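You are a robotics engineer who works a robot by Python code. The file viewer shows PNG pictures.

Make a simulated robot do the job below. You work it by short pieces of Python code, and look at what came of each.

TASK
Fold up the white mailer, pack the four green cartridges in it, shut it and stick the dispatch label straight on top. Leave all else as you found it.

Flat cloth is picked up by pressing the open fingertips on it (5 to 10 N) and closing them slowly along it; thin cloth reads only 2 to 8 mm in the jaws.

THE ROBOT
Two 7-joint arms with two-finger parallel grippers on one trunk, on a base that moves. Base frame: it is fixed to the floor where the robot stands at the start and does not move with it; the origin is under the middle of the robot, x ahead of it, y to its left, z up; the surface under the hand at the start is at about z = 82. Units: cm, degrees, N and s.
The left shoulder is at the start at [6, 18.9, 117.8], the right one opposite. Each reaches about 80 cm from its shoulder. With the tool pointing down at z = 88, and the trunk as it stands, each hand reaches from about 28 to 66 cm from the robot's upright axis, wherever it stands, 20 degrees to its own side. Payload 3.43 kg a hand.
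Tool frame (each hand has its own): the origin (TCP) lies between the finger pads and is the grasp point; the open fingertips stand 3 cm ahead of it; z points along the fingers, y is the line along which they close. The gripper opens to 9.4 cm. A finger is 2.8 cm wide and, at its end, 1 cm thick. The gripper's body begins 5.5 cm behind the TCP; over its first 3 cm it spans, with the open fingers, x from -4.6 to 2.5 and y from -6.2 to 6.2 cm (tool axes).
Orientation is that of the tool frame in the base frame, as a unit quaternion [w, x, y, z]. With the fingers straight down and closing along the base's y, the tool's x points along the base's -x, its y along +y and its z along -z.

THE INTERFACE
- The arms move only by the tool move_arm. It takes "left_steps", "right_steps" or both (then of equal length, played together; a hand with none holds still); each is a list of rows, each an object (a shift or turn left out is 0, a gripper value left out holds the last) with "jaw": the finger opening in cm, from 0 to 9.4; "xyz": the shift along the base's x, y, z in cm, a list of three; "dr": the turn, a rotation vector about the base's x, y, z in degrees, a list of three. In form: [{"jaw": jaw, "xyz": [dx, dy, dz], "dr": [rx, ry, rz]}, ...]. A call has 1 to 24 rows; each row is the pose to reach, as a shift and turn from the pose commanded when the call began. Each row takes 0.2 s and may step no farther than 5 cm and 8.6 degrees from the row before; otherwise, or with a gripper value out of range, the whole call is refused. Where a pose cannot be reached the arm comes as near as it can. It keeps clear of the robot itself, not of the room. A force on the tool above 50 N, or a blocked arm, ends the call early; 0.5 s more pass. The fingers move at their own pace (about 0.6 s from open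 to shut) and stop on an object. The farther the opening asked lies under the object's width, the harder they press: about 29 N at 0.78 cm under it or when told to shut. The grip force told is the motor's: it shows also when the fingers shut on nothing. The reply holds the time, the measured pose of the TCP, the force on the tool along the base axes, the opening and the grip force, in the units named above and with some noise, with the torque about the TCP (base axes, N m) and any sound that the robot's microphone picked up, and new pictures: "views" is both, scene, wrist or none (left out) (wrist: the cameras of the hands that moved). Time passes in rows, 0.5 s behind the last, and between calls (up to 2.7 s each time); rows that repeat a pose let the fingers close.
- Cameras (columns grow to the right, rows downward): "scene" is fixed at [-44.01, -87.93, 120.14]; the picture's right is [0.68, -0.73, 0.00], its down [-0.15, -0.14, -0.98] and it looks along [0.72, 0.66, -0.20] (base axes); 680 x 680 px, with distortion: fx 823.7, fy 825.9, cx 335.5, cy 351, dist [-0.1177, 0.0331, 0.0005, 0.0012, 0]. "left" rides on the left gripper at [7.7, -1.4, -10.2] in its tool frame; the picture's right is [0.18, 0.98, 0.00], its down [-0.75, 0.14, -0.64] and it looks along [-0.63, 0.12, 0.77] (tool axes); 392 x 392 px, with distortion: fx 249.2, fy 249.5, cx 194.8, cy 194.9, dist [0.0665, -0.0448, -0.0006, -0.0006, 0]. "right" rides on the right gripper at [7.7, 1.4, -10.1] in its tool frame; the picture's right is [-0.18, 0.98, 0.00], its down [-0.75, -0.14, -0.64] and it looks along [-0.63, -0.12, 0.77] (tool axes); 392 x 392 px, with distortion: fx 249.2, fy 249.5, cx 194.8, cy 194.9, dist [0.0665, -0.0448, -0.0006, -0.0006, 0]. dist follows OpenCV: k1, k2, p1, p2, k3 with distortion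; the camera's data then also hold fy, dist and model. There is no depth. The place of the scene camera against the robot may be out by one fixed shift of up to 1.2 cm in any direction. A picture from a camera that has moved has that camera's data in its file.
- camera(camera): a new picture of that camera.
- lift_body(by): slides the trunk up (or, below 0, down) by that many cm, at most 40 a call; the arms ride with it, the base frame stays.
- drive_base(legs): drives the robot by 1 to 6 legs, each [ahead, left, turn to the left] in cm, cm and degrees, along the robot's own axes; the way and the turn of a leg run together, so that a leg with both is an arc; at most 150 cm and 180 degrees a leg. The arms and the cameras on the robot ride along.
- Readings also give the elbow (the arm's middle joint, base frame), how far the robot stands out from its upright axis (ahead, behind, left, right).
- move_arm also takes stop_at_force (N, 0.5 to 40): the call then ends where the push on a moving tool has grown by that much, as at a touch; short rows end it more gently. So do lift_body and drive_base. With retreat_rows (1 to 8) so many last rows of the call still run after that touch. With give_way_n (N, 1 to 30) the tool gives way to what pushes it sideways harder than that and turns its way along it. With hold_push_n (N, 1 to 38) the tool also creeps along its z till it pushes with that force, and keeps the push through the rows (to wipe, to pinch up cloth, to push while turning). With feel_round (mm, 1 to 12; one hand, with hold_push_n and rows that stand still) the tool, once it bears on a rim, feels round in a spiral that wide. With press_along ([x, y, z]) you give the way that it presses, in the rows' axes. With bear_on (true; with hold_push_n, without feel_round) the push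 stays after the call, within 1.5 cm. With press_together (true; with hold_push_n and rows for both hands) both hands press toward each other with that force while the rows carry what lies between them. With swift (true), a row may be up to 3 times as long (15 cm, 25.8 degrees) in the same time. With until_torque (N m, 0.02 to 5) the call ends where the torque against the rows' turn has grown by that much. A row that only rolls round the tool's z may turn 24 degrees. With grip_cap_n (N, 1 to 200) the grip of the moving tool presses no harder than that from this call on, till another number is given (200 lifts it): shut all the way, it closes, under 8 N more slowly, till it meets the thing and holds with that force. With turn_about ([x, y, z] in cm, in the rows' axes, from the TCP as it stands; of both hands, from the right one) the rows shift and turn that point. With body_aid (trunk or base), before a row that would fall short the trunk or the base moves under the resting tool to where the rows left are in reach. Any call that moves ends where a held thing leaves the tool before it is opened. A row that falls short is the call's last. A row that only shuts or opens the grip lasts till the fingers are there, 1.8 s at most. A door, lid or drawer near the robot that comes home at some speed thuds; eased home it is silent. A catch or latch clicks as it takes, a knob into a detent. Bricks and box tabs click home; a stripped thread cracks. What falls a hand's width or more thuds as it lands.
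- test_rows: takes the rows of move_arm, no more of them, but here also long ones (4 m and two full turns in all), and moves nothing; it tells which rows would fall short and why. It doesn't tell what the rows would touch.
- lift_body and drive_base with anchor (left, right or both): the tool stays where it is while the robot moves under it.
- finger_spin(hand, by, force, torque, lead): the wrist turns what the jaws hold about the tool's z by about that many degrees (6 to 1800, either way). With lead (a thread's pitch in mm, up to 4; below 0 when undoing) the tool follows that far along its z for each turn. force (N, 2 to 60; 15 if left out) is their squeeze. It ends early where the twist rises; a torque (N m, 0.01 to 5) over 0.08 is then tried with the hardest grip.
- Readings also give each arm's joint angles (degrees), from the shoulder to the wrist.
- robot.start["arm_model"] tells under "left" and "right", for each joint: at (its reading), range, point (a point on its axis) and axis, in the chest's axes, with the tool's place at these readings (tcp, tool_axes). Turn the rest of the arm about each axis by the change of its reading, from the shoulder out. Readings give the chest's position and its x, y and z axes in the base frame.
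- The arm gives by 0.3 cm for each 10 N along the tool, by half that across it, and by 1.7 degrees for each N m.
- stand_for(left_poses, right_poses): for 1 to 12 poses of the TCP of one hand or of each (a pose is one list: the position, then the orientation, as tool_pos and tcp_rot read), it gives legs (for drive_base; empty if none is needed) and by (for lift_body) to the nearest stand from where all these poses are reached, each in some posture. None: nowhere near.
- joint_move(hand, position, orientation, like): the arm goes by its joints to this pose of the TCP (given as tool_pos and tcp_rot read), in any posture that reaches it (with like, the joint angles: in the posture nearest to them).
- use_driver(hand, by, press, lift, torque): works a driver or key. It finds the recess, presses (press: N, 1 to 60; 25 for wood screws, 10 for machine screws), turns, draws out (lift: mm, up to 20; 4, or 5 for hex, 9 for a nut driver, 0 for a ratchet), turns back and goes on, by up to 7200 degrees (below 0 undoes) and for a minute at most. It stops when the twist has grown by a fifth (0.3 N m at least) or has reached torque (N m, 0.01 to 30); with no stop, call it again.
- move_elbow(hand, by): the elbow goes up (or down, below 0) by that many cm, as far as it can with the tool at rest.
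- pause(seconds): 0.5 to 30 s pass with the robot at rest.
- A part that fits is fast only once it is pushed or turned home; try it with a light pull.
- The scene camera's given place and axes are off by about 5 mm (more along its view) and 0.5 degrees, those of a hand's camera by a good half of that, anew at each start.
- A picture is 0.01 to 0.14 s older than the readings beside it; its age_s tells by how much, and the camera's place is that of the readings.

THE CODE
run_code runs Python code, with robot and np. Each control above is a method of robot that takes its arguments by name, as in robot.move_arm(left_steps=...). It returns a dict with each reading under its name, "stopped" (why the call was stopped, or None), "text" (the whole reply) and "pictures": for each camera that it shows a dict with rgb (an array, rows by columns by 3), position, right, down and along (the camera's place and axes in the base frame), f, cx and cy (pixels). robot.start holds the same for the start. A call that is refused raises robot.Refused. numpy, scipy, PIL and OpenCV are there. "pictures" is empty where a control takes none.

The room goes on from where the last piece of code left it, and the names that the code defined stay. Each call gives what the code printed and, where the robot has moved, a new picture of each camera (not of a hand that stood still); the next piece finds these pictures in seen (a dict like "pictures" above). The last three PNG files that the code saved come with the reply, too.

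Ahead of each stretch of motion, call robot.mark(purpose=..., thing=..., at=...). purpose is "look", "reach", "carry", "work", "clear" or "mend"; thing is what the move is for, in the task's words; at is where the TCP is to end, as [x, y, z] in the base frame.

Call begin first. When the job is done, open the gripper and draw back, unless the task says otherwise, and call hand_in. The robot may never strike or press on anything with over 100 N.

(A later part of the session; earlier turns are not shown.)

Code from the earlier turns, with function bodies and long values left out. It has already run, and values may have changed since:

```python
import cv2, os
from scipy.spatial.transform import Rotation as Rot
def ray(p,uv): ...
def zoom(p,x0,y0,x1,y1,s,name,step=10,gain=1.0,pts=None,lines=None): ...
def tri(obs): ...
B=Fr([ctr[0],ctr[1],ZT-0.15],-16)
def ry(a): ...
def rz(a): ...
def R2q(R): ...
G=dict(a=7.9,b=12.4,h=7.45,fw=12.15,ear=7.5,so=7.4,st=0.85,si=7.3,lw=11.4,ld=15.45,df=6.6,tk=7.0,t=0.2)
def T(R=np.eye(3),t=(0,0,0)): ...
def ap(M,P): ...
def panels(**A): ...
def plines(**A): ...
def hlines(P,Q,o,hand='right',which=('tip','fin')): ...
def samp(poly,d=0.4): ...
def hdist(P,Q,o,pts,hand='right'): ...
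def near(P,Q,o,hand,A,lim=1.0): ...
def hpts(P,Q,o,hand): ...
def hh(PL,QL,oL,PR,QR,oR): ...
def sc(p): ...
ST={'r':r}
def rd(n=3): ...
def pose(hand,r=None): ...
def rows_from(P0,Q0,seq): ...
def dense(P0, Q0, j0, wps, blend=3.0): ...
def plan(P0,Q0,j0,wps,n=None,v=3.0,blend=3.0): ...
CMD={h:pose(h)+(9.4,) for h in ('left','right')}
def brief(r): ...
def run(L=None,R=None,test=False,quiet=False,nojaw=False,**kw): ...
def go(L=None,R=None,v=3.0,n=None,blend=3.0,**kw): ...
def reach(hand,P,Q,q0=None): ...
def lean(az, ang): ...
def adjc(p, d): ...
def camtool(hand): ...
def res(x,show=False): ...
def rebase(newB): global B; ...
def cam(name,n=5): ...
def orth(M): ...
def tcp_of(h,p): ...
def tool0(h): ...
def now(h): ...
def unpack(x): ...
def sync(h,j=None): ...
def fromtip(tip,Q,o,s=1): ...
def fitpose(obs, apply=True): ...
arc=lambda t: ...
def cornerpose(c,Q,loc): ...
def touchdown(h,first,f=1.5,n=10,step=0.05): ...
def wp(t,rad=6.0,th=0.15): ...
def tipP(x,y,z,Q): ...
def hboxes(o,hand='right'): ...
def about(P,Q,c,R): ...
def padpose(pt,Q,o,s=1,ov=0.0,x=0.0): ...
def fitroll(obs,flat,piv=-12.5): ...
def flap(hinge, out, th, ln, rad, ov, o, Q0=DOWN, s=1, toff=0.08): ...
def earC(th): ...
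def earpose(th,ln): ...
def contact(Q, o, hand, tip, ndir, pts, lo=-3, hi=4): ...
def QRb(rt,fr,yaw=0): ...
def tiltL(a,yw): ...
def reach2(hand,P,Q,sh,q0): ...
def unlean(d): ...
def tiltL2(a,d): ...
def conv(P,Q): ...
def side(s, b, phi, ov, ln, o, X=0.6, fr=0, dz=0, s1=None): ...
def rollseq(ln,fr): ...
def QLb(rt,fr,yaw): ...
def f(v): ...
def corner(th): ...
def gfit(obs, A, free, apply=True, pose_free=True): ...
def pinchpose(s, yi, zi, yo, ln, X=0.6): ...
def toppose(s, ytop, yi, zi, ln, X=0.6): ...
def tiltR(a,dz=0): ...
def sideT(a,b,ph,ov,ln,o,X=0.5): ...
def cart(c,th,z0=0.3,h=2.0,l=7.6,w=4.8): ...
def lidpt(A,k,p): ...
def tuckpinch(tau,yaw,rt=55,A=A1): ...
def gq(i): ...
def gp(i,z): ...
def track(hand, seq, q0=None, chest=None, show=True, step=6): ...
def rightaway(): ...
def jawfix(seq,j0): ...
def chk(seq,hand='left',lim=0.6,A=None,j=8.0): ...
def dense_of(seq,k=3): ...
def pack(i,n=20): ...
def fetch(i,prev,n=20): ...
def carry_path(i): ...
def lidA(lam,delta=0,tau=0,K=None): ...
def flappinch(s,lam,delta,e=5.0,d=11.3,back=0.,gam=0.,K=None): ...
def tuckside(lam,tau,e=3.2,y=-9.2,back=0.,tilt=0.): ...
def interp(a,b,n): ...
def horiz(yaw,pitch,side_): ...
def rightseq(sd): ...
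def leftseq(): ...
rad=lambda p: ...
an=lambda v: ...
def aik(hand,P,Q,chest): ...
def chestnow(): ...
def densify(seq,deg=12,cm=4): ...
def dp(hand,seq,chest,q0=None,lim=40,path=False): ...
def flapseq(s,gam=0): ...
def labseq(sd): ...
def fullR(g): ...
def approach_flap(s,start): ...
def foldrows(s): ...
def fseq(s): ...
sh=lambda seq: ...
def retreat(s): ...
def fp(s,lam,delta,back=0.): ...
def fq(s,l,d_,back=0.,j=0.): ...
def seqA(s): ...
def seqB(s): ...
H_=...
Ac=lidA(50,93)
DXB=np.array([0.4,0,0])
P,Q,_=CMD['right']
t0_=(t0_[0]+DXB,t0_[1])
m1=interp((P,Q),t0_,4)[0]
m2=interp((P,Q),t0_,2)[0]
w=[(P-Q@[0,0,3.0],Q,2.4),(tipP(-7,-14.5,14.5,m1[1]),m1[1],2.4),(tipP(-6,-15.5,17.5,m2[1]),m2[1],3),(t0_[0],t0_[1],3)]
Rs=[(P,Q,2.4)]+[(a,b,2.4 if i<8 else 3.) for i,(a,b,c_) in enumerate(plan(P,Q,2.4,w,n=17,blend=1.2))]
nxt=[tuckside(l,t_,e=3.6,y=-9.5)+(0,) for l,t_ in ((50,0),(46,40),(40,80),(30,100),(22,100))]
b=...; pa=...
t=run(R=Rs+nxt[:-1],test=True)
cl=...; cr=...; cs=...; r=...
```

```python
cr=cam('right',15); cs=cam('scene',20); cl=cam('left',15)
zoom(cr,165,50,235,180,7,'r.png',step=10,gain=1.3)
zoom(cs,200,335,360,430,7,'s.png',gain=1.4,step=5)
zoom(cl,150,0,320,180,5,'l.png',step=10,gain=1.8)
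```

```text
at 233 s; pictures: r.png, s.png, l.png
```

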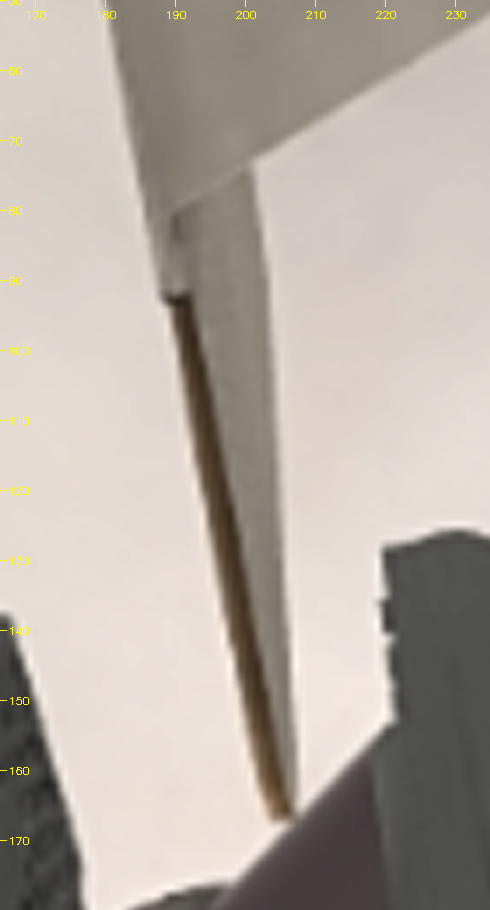

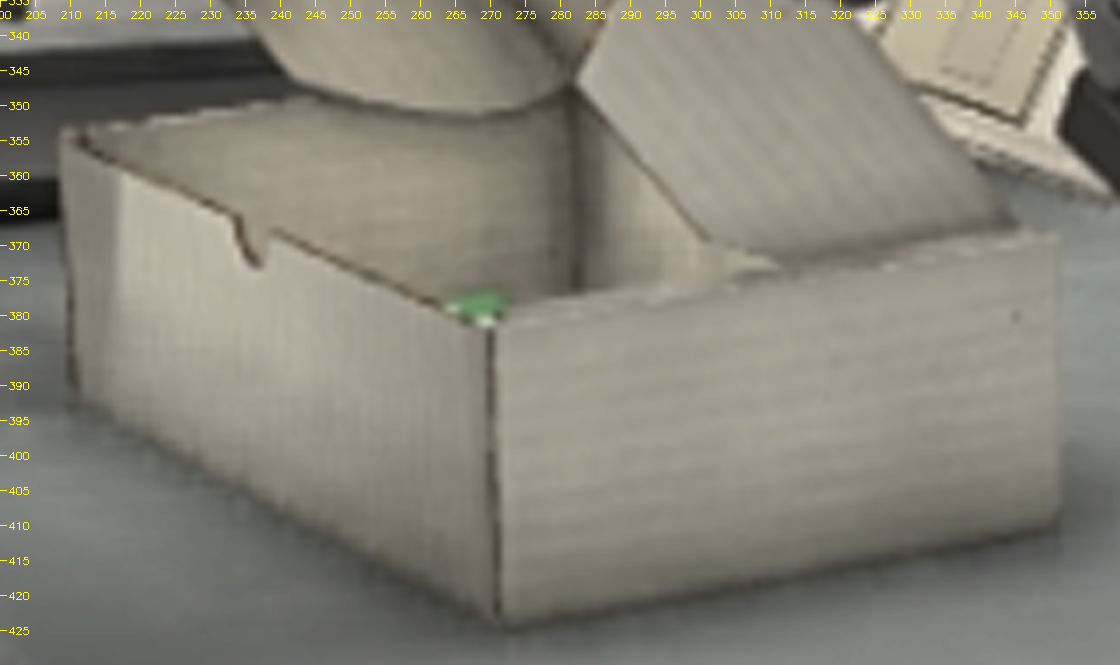

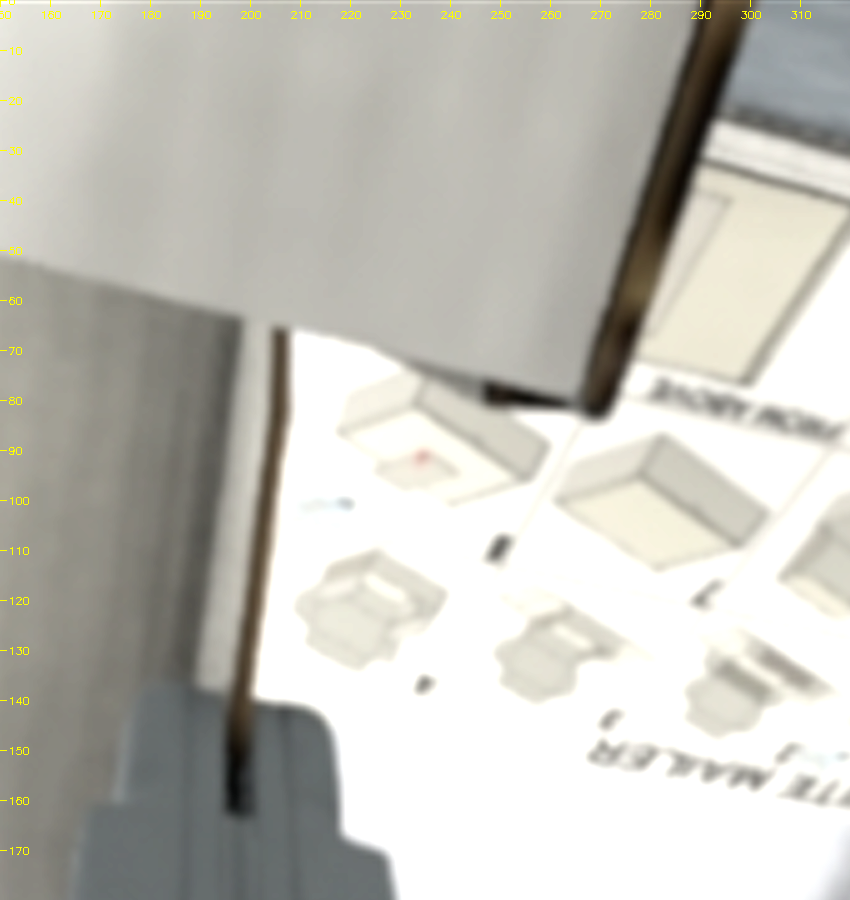

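```python
obs=[(cs,'base',[-7.98,-12.5,-0.08],(271.2,424)),(cs,'base',[8.05,-12.4,-0.08],(351,409.5)),(cs,'base',[-8.05,12.3,-0.08],(210.7,392)),
 (cr,'lid',[15.45,-11.4,0],(190,92.5)),(cr,'tuck',[[0,-11.1,0],[5.6,-10.8,0]],(200,145)),(cr,'lid',[[5,-11.4,-0.08],[14,-11.4,-0.08]],(171,0)),
 (cl,'oL',[7.6,7.9,0],(269.5,81.5),0.5),(cl,'oL',[[3,7.9,0],[7.6,7.9,0]],(295,0),0.5),
 (cs,'F',[[7.4,-12,0],[7.4,12,0]],(250,374)),(cs,'F',[[7.4,-12,0],[7.4,12,0]],(220,359.5))]
Af=gfit(obs,dict(lidA(50,88),K=89.),['lid','F'])
cr=cam('right',15); cs=cam('scene',20); cl=cam('left',15)
print('lam',180-Af['K']-Af['lid'])
zoom(cr,130,0,330,200,5,'r.png',step=10,gain=1.3,lines=plines(**Af))
zoom(cs,170,250,380,440,5,'s.png',gain=1.3,lines=plines(**Af))
print(now('right'),now('left')[0],CMD['right'][0],CMD['left'][0])
```

```text
pose [-0.14 -0.49 -1.39] {'lid': np.float64(39.7), 'F': np.float64(89.5)} 
res [-3.   0.8 -2.7  0.8 -0.   0.  -0.4 -1.9 -0.2  0.5 -1.4  1.1 -0.1  0.1 -0.1 -0.  -0.  -0. ]
lam 51.29351458417291
(array([ -3.35, -16.22,  22.  ]), array([[ 0.64, -0.77, -0.02],
       [ 0.02, -0.01,  1.  ],
       [-0.77, -0.64,  0.01]])) [-6.18 11.04 13.4 ] [ -3.27 -16.09  22.07] [-5.87 11.39 13.32]
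at 233 s; pictures: r.png, s.png
```

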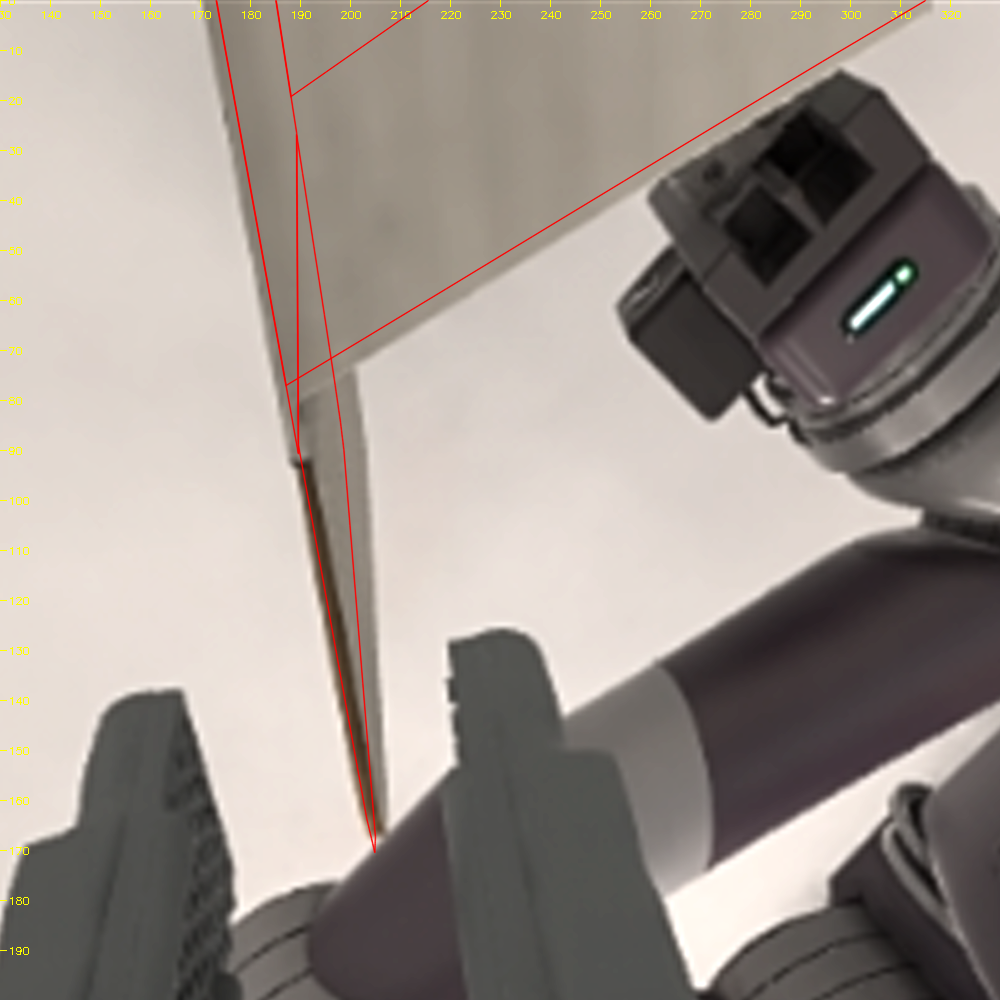

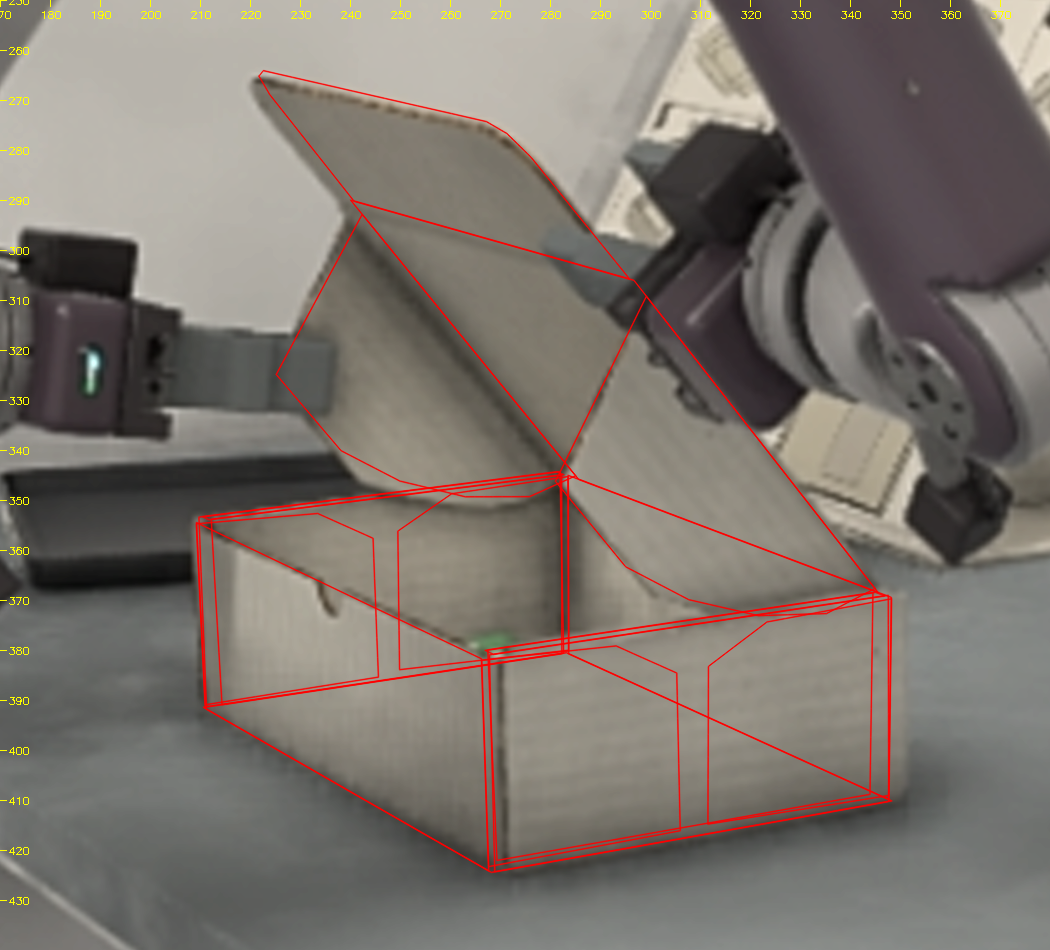

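```python
obs=[(cs,'base',[-7.98,-12.5,-0.08],(271.2,424),1.5),(cs,'base',[8.0,-12.5,-0.08],(351,409.5),1.5),(cs,'base',[-8.05,12.3,-0.08],(210.7,392),1.5),
 (cr,'lid',[15.45,-11.4,0],(190,92.5),0.5),(cr,'tuck',[[0,-11.1,0],[5.6,-10.8,0]],(200,145),0.5),(cr,'lid',[[5,-11.4,-0.08],[14,-11.4,-0.08]],(171,0),0.5),
 (cr,'tuck',[[0,11.1,0.08],[5.6,10.8,0.08]],(202,80),0.5),
 (cl,'oL',[7.6,7.9,0],(269.5,81.5),0.2),(cl,'oL',[[3,7.9,0],[7.6,7.9,0]],(295,0),0.2),
 (cs,'F',[[7.4,-12,0],[7.4,12,0]],(250,374)),(cs,'F',[[7.4,-12,0],[7.4,12,0]],(220,359.5)),
 (cs,'tuck',[[7,-9,0],[7,9,0]],(245,271.3)),(cs,'tuck',[[0,11.1,0],[5.6,10.8,0]],(230,280))]
Af=gfit(obs,Af,['lid','F','K','tuck'])
cr=cam('right',15); cs=cam('scene',20); cl=cam('left',15)
print('lam',180-Af['K']-Af['lid'])
zoom(cr,130,0,330,200,5,'r.png',step=10,gain=1.3,lines=plines(**Af))
zoom(cs,170,250,380,440,5,'s.png',gain=1.3,lines=plines(**Af))
print(now('right'),now('left')[0],CMD['right'][0],CMD['left'][0])
```

```text
pose [0.35 0.2  1.22] {'lid': np.float64(32.3), 'F': np.float64(86.9), 'K': np.float64(95.4), 'tuck': np.float64(4.1)} 
res [ 0.2  0.3 -1.3 -0.   0.5 -0.1 -0.8 -0.3  0.8  0.3  0.1 -0.6  0.4 -0.1  0.4 -0.5 -0.9  0.2  0.   0.   0. ]
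lam 52.361459649348866
(array([ -4.05, -16.34,  22.  ]), array([[ 0.64, -0.77, -0.  ],
       [ 0.01,  0.  ,  1.  ],
       [-0.77, -0.64,  0.01]])) [-6.3  10.98 13.4 ] [ -3.97 -16.21  22.07] [-5.98 11.32 13.32]
at 233 s; pictures: r.png, s.png
```

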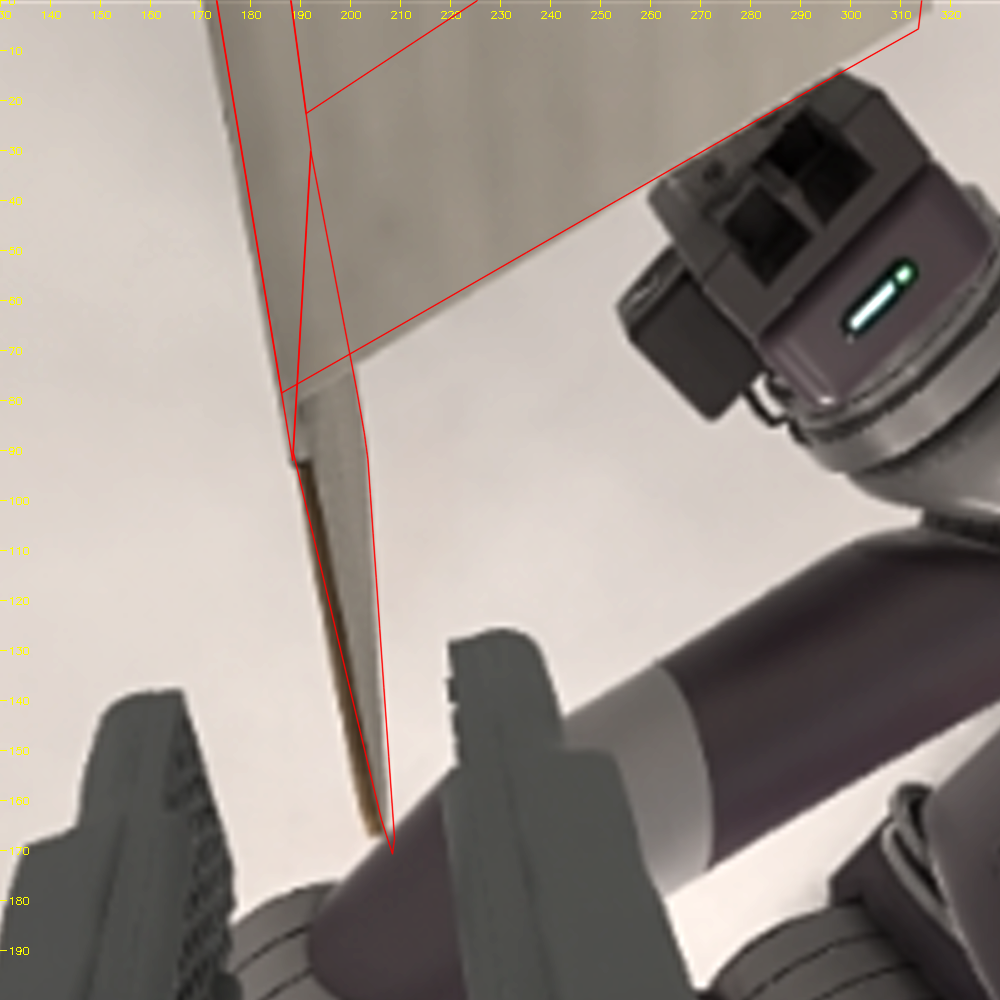

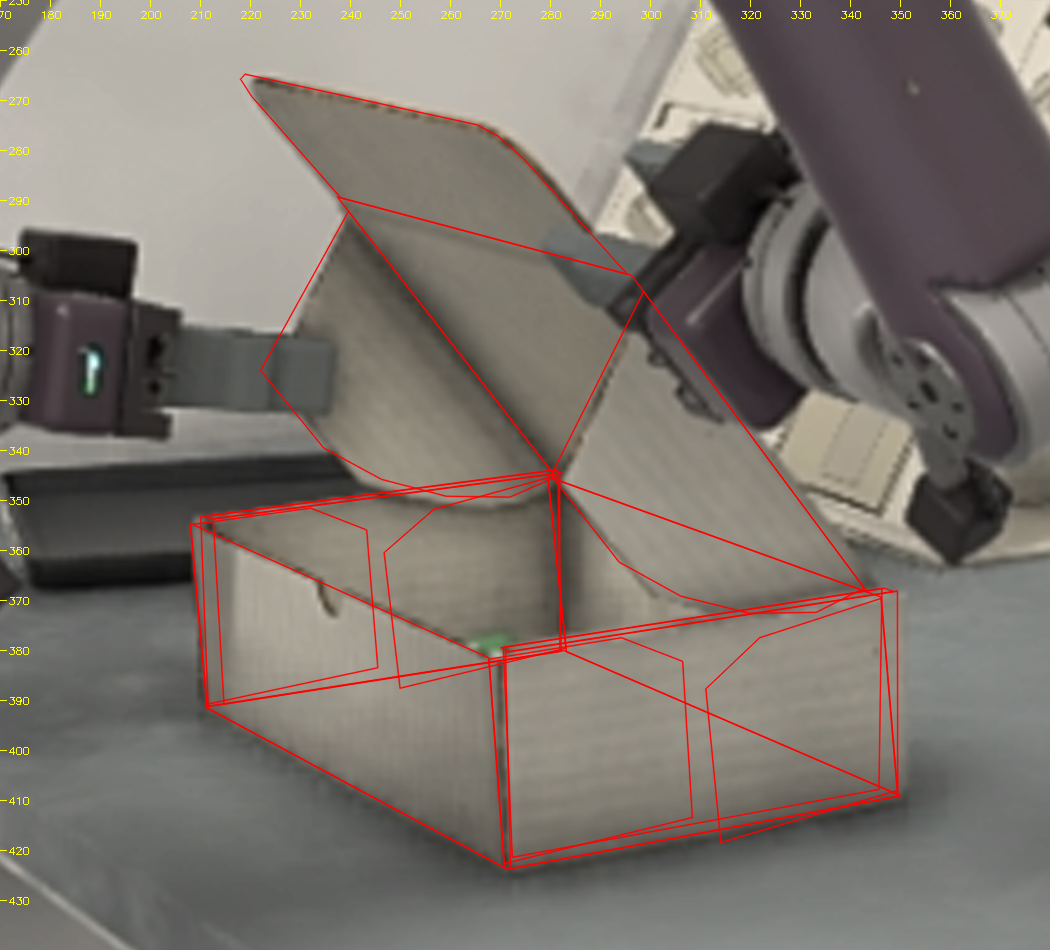

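```python
cr_prev=cr
sync('right',3.)
P,Q,_=CMD['right']
tgt=np.array([-4.15,-12.55,22.1])
Rs=[(P+(tgt-P)*u,Q,j) for u,j in ((0.25,2.6),(0.6,2.0),(0.88,1.5),(1,1.5))]+[(tgt,Q,0.)]
robot.mark(purpose='reach',thing='tuck flap of the white mailer lid',at=list(B.w(tgt)))
r=run(R=Rs,grip_cap_n=25)
cr=cam('right',15)
zoom(cr,130,0,330,200,5,'r.png',step=10,gain=1.3,lines=plines(**Af))
```

```text
t=235.3 stopped=None
 left P=[-5.94 11.12 13.48] z=[ 0.98  0.04 -0.18] y=[-0.04  1.   -0.03] F=[-0.46  1.74  3.5 ] T=[ 0.   -0.16  0.01] open=0.21 grip=18.2
 right P=[ -3.97 -12.41  22.08] z=[-0.  1.  0.] y=[-0.77 -0.   -0.64] F=[0.02 0.32 0.4 ] T=[-0.07  0.04  0.09] open=0.23 grip=17.5
 right joints allow a turn about the tool's z of: [190.0, -170.0] | stops so far: 1, the hardest at 72 N
at 235 s; pictures: scene, right, r.png
```

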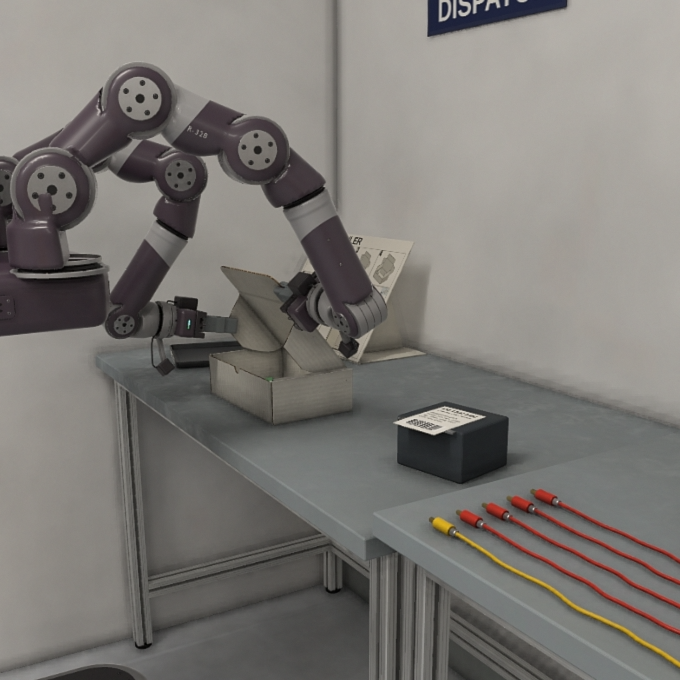

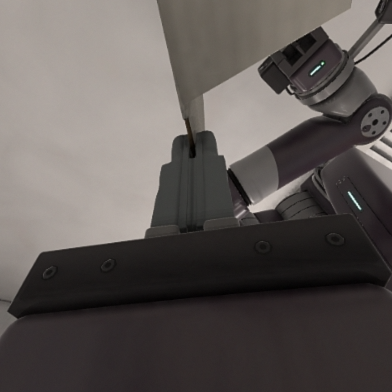

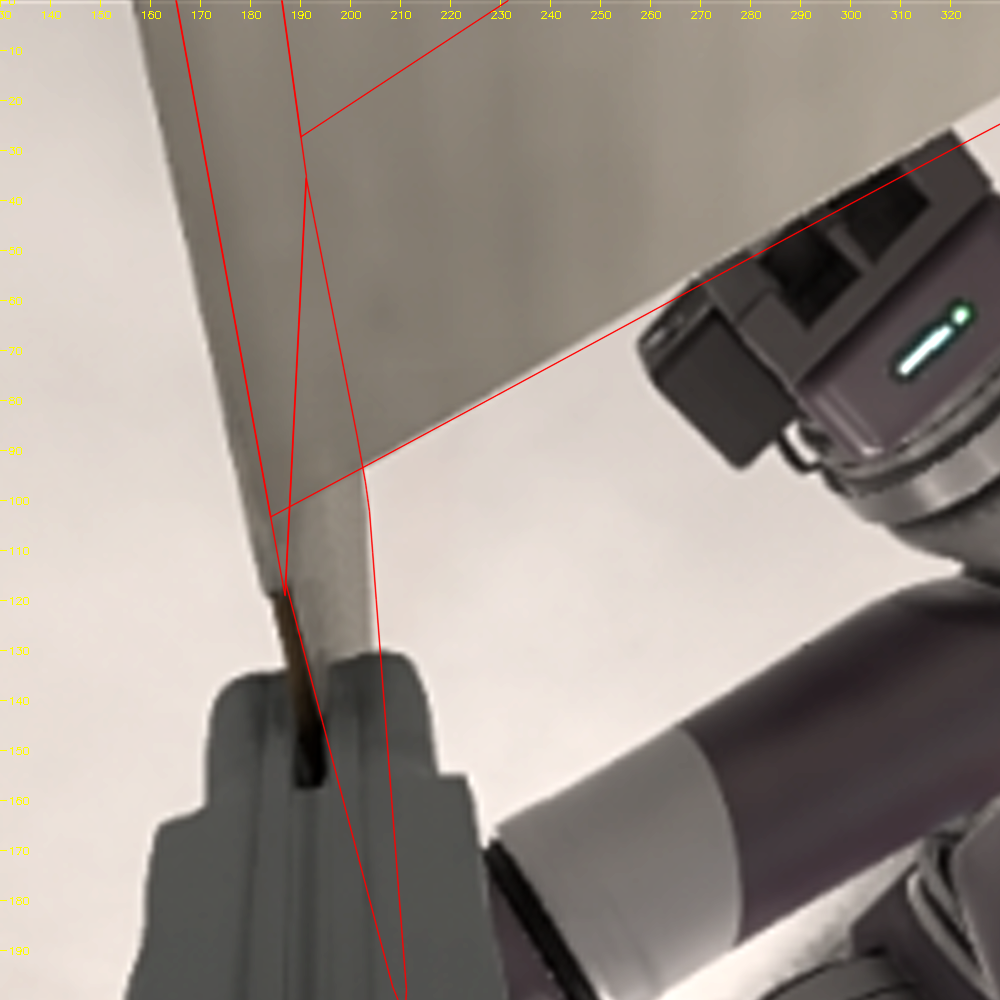

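```python
zoom(cr,170,100,220,165,14,'r.png',step=5,gain=2.0)
Pn,Qn=now('right')
def toolray(p,uv,P,Q): return Q.T@(p['position']-P),Q.T@ray(p,uv)[0]
o,d=toolray(cr,(191.3,146),Pn,Qn); print('edge at finger side',o+d*(1.4-o[0])/d[0])
o,d=toolray(cr,(192,157),Pn,Qn); print('step at finger side',o+d*(1.4-o[0])/d[0])
o,d=toolray(cr,(186,118.5),Pn,Qn)
for z in (0.8,1.0,1.2,1.4): print(z,o+d*(z-o[2])/d[2])
X_,e_=tri([(cr_prev,(190,92.5)),(cr,(186,118.5))]); print(X_,Qn.T@(X_-Pn),e_)
cs=cam('scene',20); zoom(cs,200,335,360,430,7,'s.png',gain=1.4,step=5)
```

```text
edge at finger side [ 1.4  -0.08  1.41]
step at finger side [ 1.4  -0.03  0.29]
0.8 [3.18 0.04 0.8 ]
1.0 [3.1  0.02 1.  ]
1.2 [ 3.02 -0.01  1.2 ]
1.4 [ 2.94 -0.03  1.4 ]
[ -2.22 -11.08  19.78] [2.95 0.05 1.31] [np.float64(0.07108449572418067), np.float64(0.07108449572417926)]
at 235 s; pictures: r.png, s.png
```

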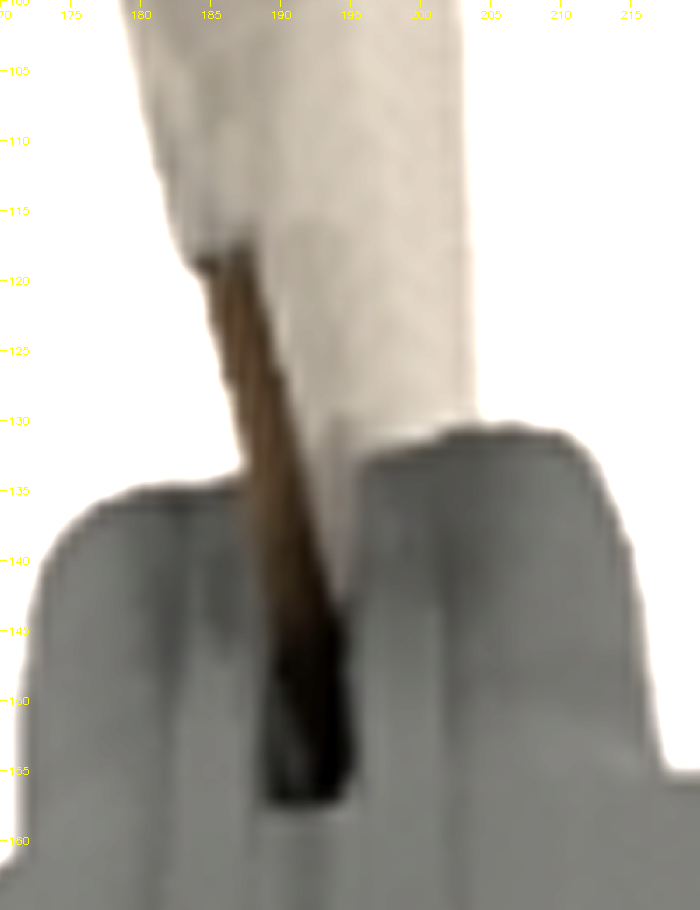

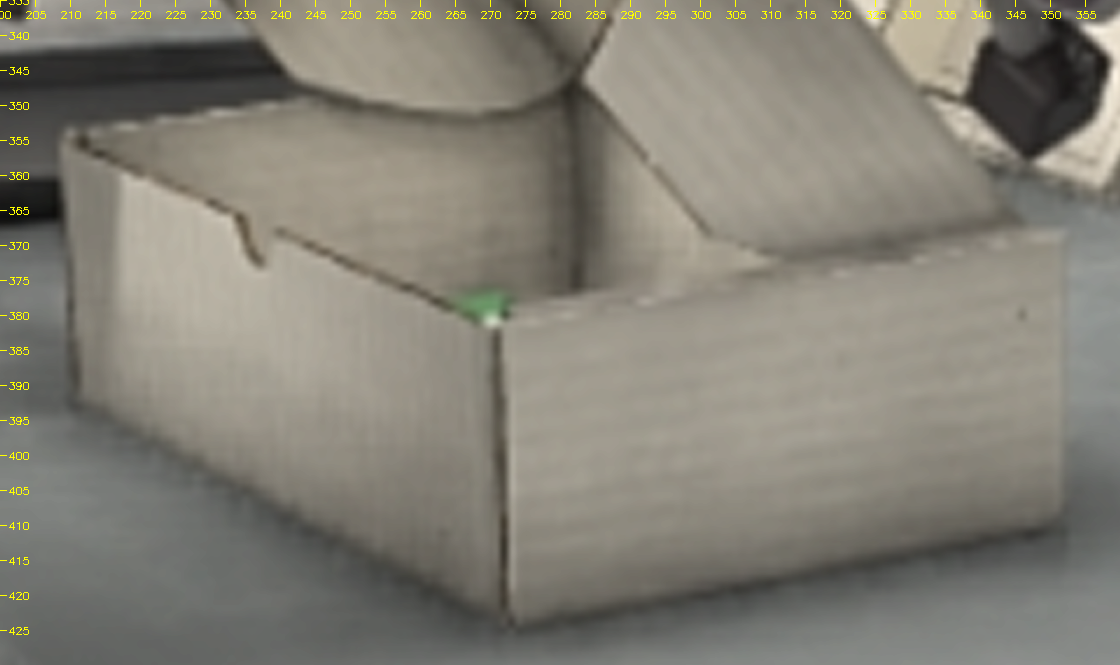

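```python
G['ld']=15.6
Pn,Qn=now('right'); sync('right',0.)
HG=np.array([8.1,0,7.5]); cp=Pn+Qn@[3.0,0,0]; Rr=np.hypot(*(cp-HG)[[0,2]]); lam0=np.degrees(np.arctan2(cp[2]-HG[2],HG[0]-cp[0])); a0=np.degrees(np.arctan2(-Qn[2,0],Qn[0,0])); print(cp,Rr,lam0,a0)
def rollpose(lam,tau):
    c=np.array([HG[0]-Rr*np.cos(np.radians(lam)),cp[1],HG[2]+Rr*np.sin(np.radians(lam))]); Q=ry((lam-tau)-a0)@Qn
    return c-Q@[3.0,0,0],Q,0.
def vgrip(lam,tau,sA=3.4,sB=4.6,Y=3.0,extra=0.,up=0.,hinge=(8.0,7.5),ld=15.6):
    u=np.array([-np.cos(np.radians(lam)),0,np.sin(np.radians(lam))]); t=np.array([-np.cos(np.radians(lam-tau)),0,np.sin(np.radians(lam-tau))])
    n=np.array([u[2],0,-u[0]]); m=np.array([t[2],0,-t[0]]); apex=np.array([hinge[0],Y,hinge[1]])+ld*u
    a=apex-sA*u+0.08*n; b=apex+sB*t+0.08*m; y=(a-b); o=np.linalg.norm(y); y/=o
    x=np.array([0,1.,0]); Q=np.c_[x,y,np.cross(x,y)]
    return (a+b)/2-Q@[0,0,3.+up],Q,o+extra
for l,t_ in ((33,90),(26,106),(20,106)): v=vgrip(l,t_); print(v[0],v[1][:,2],v[2])
sync('left',0.); P,Q,_=CMD['left']
vpre=vgrip(33,90,extra=1.6,up=3.0)
m1=interp((P,Q),vpre,4)[0]; m2=interp((P,Q),vpre,3)[1]
w=[(P-Q@[0,0,3.2],Q,2.4),(tipP(-8.5,15.5,15.5,m1[1]),m1[1],2.4),(tipP(-9,14,22,m2[1]),m2[1],4),(vpre[0]+[-1,2,3.5],vpre[1],vpre[2]),vpre]
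Ls=[(P,Q,2.4)]+plan(P,Q,2.4,w,n=21,blend=1.2); Ls=jawfix(Ls,0.)
us=np.r_[0,0,0,0,0.02,np.linspace(0.07,0.96,14),1,1,1]
lt=[(lam0+(33-lam0)*u,(lam0-a0)+(90-(lam0-a0))*u) for u in us]
Rs=[rollpose(*x) for x in lt]
for (P_,Q_,o),(l,t_),(PR_,QR_,_) in zip(Ls,lt,Rs):
    A_=lidA(l,88,t_,K=90)
    print((P_+Q_@[0,0,3]).round(1),round(o,1),round(l),round(t_),near(P_,Q_,o,'left',A_,1.2),[x for x in near(PR_,QR_,0.2,'right',A_,1.0) if 'tuck' not in x],round(hh(P_,Q_,o,PR_,QR_,0.2),1))
b,pa=dp('left',densify([p[:2] for p in Ls]+[vgrip(*x)[:2] for x in ((33,90),(26,106),(20,106))]),chestnow(),q0=np.array(ST['r']['left_joint angles']),path=True); print(b); print(pa[::3].round(0),pa[-1].round(0))
t=run(Ls,Rs,test=True)
```

```text
[ -2.15 -12.39  19.77] 15.986136768461655 50.141591587262624 50.120937184141624
[-5.97  3.   16.01] [ 0.35  0.   -0.94] 5.832049382506977
[-6.76  3.   13.74] [ 0.62  0.   -0.79] 5.034362585173992
[-7.33  3.   12.16] [ 0.69  0.   -0.72] 5.0343625851739935
[-3.3 11.1 12.9] 2.4 50 0 ['tip-dL 0.6', 'fin-dL 0.9'] [] 15.4
[-4.5 11.  13.1] 2.4 50 0 ['tip-dL 0.6'] [] 15.7
[-6.5 11.1 13.5] 2.4 50 0 [] [] 16.6
[-7.  12.2 14. ] 2.4 50 0 [] [] 17.7
[-7.5 13.3 14.5] 2.4 50 2 [] [] 18.9
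[-8.  14.4 15. ] 2.4 49 6 [] [] 19.9
[-8.5 15.4 15.5] 2.4 48 12 [] [] 20.9
[-8.5 15.2 16.4] 2.4 47 19 [] [] 20.8
[-8.6 15.  17.4] 2.9 45 25 [] [] 20.8
[-8.7 14.7 18.3] 2.9 44 31 [] [] 20.8
[-8.7 14.5 19.2] 3.3 43 37 ['tip-tuck 1.2'] [] 20.9
[-8.8 14.3 20.2] 3.3 42 43 [] [] 21.1
[-8.9 14.1 21.1] 3.8 41 49 [] [] 21.0
[-8.9 13.8 21.9] 3.8 40 56 [] [] 21.0
[-8.6 12.2 21.5] 4.7 38 62 [] [] 19.5
[-8.2 10.5 21. ] 5.3 37 68 [] ['fin-dR 1.0'] 18.0
[-7.9  8.9 20.5] 5.9 36 74 [] ['fin-dR 0.8'] 16.7
[-7.5  7.3 20.1] 6.5 35 80 [] ['tip-dR 1.0', 'fin-dR 0.6'] 15.5
[-7.1  5.7 19.7] 7.4 34 86 [] ['tip-dR 0.7', 'fin-dR 0.5'] 14.3
[-6.6  4.2 18.2] 7.4 33 90 [] ['tip-dR 0.6', 'fin-dR 0.4'] 12.7
[-6.1  3.3 16.6] 7.4 33 90 [] ['tip-dR 0.6', 'fin-dR 0.4'] 11.6
[-6.  3. 16.] 7.4 33 90 [] ['tip-dR 0.6', 'fin-dR 0.4'] 11.2
-5.426852641269191
[[ -24.   42.   68.   92.   27. -100.   12.]
 [ -20.   31.   78.   97.   20. -101.    6.]
 [   6.   20.   73.  113.  -12.  -92.  -22.]
 [   8.   10.   58.  128.  -18.  -71.  -35.]
 [   5.   -1.   45.  134.  -21.  -42.  -42.]
 [  -9.  -16.   59.  115.  -14.  -11.  -49.]
 [ -22.   -8.   58.  100.  -38.   12.  -29.]
 [ -26.   12.   43.  103.  -68.   10.    4.]
 [ -31.   25.   45.  109. -146.   36.   88.]] [ -34.   28.   49.  107. -147.   47.   93.]
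left hand would fall short: row 5, 6, 7, 8, 9, 10, 11, 12, 13, 14, 15, 16, 17, 18, 19, 20, 21, 22 (row 5: the arm would meet the robot's body; short by 1.4 cm and 6.0 degrees; another posture of the arm reaches the last pose; with body_aid the robot looks for a place from which the rows are in reach)
at 235 s; pictures: scene
```

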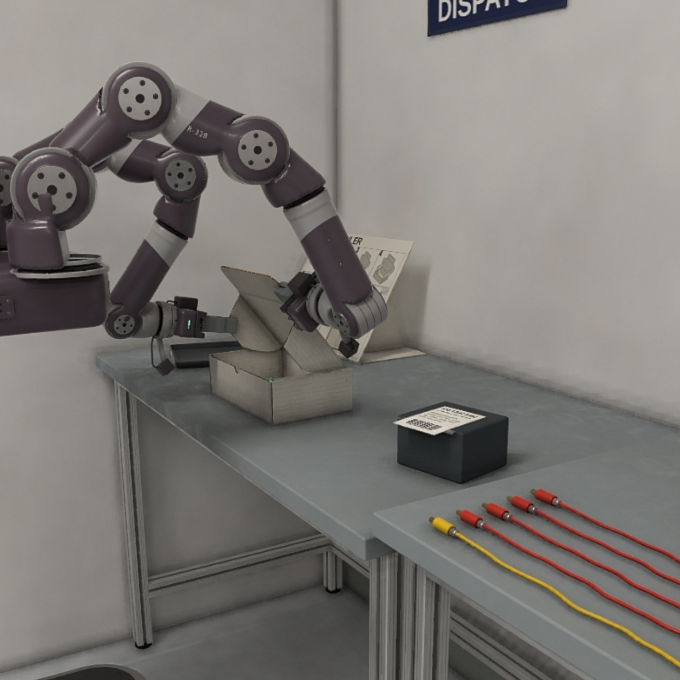

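```python
def tryleft(w,show=False):
    Ls=[(P,Q,2.4)]+plan(P,Q,2.4,w,n=22,blend=1.2); Ls=jawfix(Ls,0.)
    us=np.r_[0,0,0,0,0.02,np.linspace(0.07,0.96,14),1,1,1,1]
    lt=[(lam0+(33-lam0)*u,(lam0-a0)+(90-(lam0-a0))*u) for u in us]
    Rs=[rollpose(*x) for x in lt]
    for (P_,Q_,o),(l,t_) in zip(Ls,lt):
        s_=near(P_,Q_,o,'left',lidA(l,88,t_,K=90),1.0)
        if show or s_: print((P_+Q_@[0,0,3]).round(1),(P_-20.5*Q_[:,2]).round(0),round(o,1),round(l),round(t_),s_)
    t=run(Ls,Rs,test=True)
    return Ls,Rs,'every row' in t['text']
vpre=vgrip(33,90,extra=1.6,up=3.0,Y=4)
for yaw1 in (0,-12):
    i1=interp((P,Q),vpre,6)[0][1]; i2=interp((P,Q),vpre,2)[0][1]; i3=interp((P,Q),vpre,6)[4][1]
    w=[(P-Q@[0,0,2.8],Q,2.4),(tipP(-5.8,15,14,rz(yaw1)@i1),rz(yaw1)@i1,2.4),(tipP(-3.5,17.5,15.5,rz(yaw1)@i2),rz(yaw1)@i2,4),(tipP(-3.5,15,19.5,i3),i3,6),(vpre[0]+[0,2.5,3.0],vpre[1],vpre[2]),vpre]
    Ls,Rs,ok=tryleft(w,show=(yaw1==0))
    if ok: break
t=run(L=Ls[3::3]+[vgrip(*x,Y=4) for x in ((33,90),(29,99),(26,106),(20,106))],test=True)
```

```text
[-3.3 11.1 12.9] [-26.  10.  17.] 2.4 50 0 ['tip-dL 0.6', 'fin-dL 0.9']
[-4.4 11.  13.1] [-28.  10.  17.] 2.4 50 0 ['tip-dL 0.6']
[-6.  11.3 13.4] [-29.  11.  18.] 2.4 50 0 []
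[-6.  12.6 13.6] [-29.  13.  19.] 2.4 50 0 []
[-5.9 14.  13.8] [-28.  15.  20.] 2.4 50 2 []
[-5.7 15.1 14.1] [-28.  17.  22.] 2.4 49 6 []
[-5.3 15.5 14.3] [-27.  19.  23.] 2.4 48 12 []
[-4.9 15.9 14.6] [-26.  20.  25.] 3.0 47 19 []
[-4.5 16.3 14.8] [-25.  21.  26.] 3.0 45 25 []
[-4.1 16.8 15.1] [-23.  21.  28.] 3.6 44 31 []
[-3.7 17.2 15.3] [-22.  22.  29.] 3.6 43 37 []
[-3.5 17.3 15.8] [-21.  22.  31.] 4.1 42 43 []
[-3.5 16.8 16.4] [-20.  22.  33.] 4.1 41 49 []
[-3.5 16.4 17.1] [-19.  21.  34.] 4.8 40 56 []
[-3.5 16.  17.8] [-18.  20.  36.] 4.8 38 62 []
[-3.5 15.6 18.5] [-17.  19.  38.] 5.5 37 68 []
[-3.5 15.2 19.2] [-15.  18.  39.] 5.5 36 74 []
[-4.  13.4 19.4] [-15.  16.  40.] 6.3 35 80 []
[-4.8 10.6 19.2] [-14.  12.  41.] 6.8 34 86 []
[-5.6  7.7 19.1] [-14.   8.  41.] 7.4 33 90 []
[-6.   5.5 17.9] [-14.   6.  40.] 7.4 33 90 []
[-6.   4.4 16.5] [-14.   4.  39.] 7.4 33 90 []
[-6.  4. 16.] [-14.   4.  38.] 7.4 33 90 []
every row is in reach
every row is in reach
at 235 s; pictures: scene
```

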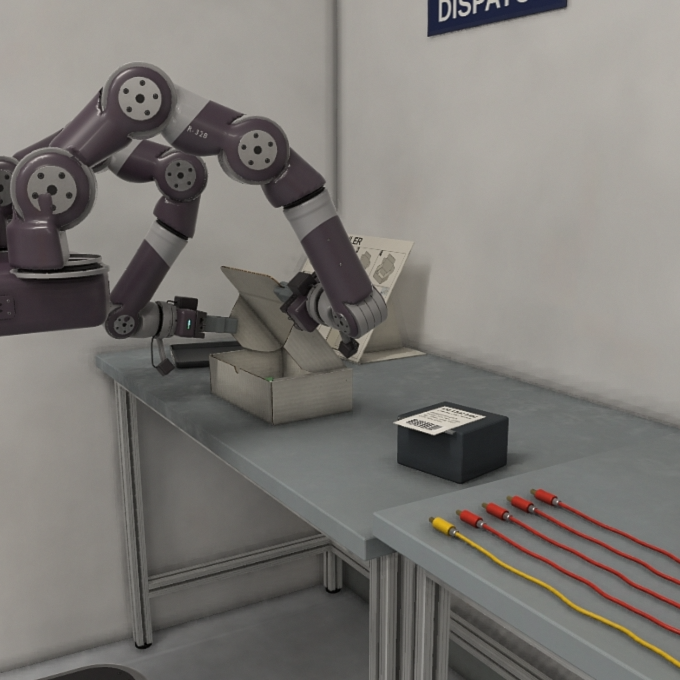

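```python
import inspect
t=run(Ls,Rs,test=True)
print(CMD['left'][0],CMD['right'][0]); print(now('left')[0],now('right')[0])
s=cam('scene',3)
from PIL import Image
Image.fromarray(np.asarray(s['rgb']).astype(np.uint8)).save('scene_now.png')
```

```text
every row is in reach
[-6.29 10.97 13.4 ] [ -4.07 -12.4   22.07]
[-6.29 10.97 13.4 ] [ -4.07 -12.4   22.07]
at 235 s; pictures: scene, scene_now.png
```

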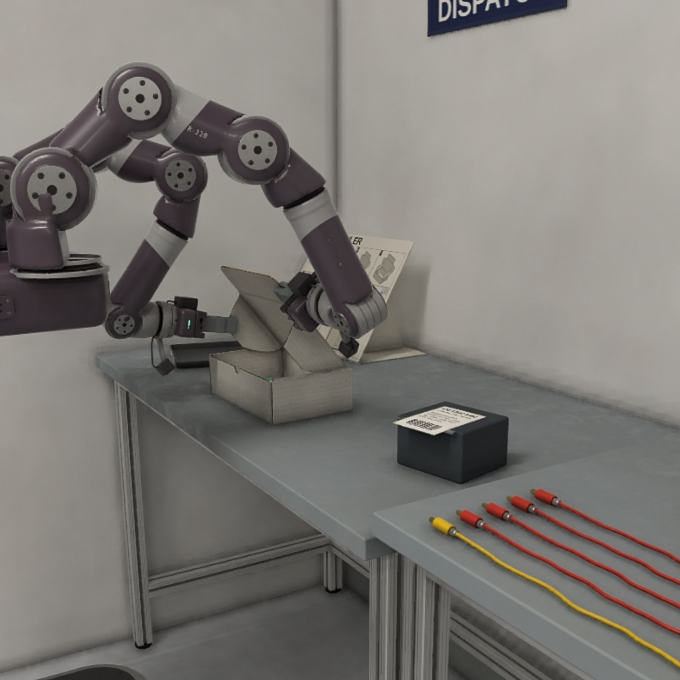

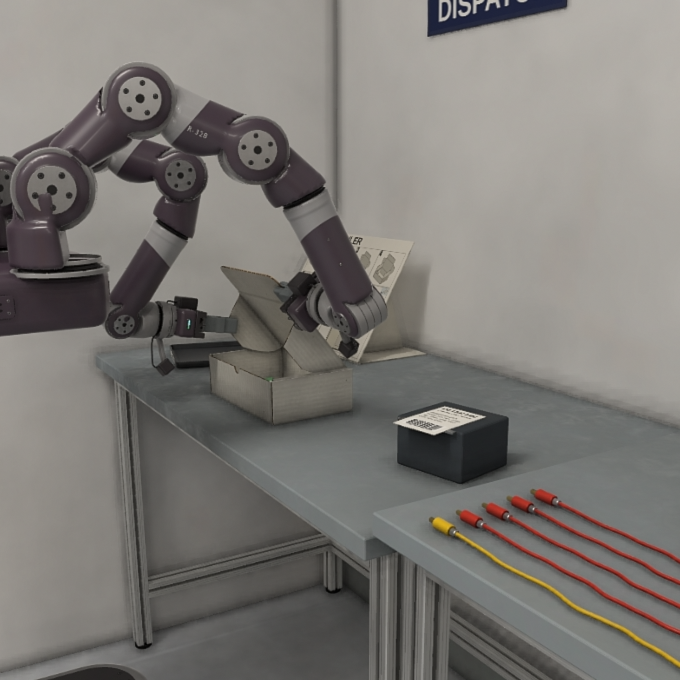

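```python
robot.mark(purpose="work",thing="white mailer: fold the lid's tuck flap",at=B.w(Rs[-1][0]).tolist())
r=run(Ls,Rs)
s=cam('scene',4)
zoom(s,170,220,400,440,4,'a.png',lines=plines(**lidA(33,90,90)))
zoom(s,170,220,400,440,4,'b.png')
```

```text
t=241.3 stopped=None
 left P=[-6.66  4.12 18.69] z=[ 0.35  0.   -0.94] y=[0.94 0.01 0.35] F=[-0.63 -0.37  1.3 ] T=[-0.    0.01  0.01] open=7.42 grip=0.1
 right P=[ -6.99 -12.58  13.72] z=[-0.  1. -0.] y=[ 0.84  0.   -0.55] F=[-0.12  1.21 -0.2 ] T=[ 0.1   0.16 -0.03] open=0.17 grip=29.0
 left joints allow a turn about the tool's z of: [50.0, -360.0] | right joints allow a turn about the tool's z of: [310.0, -50.0] | stops so far: 1, the hardest at 72 N
at 241 s; pictures: scene, right, left, a.png, b.png
```

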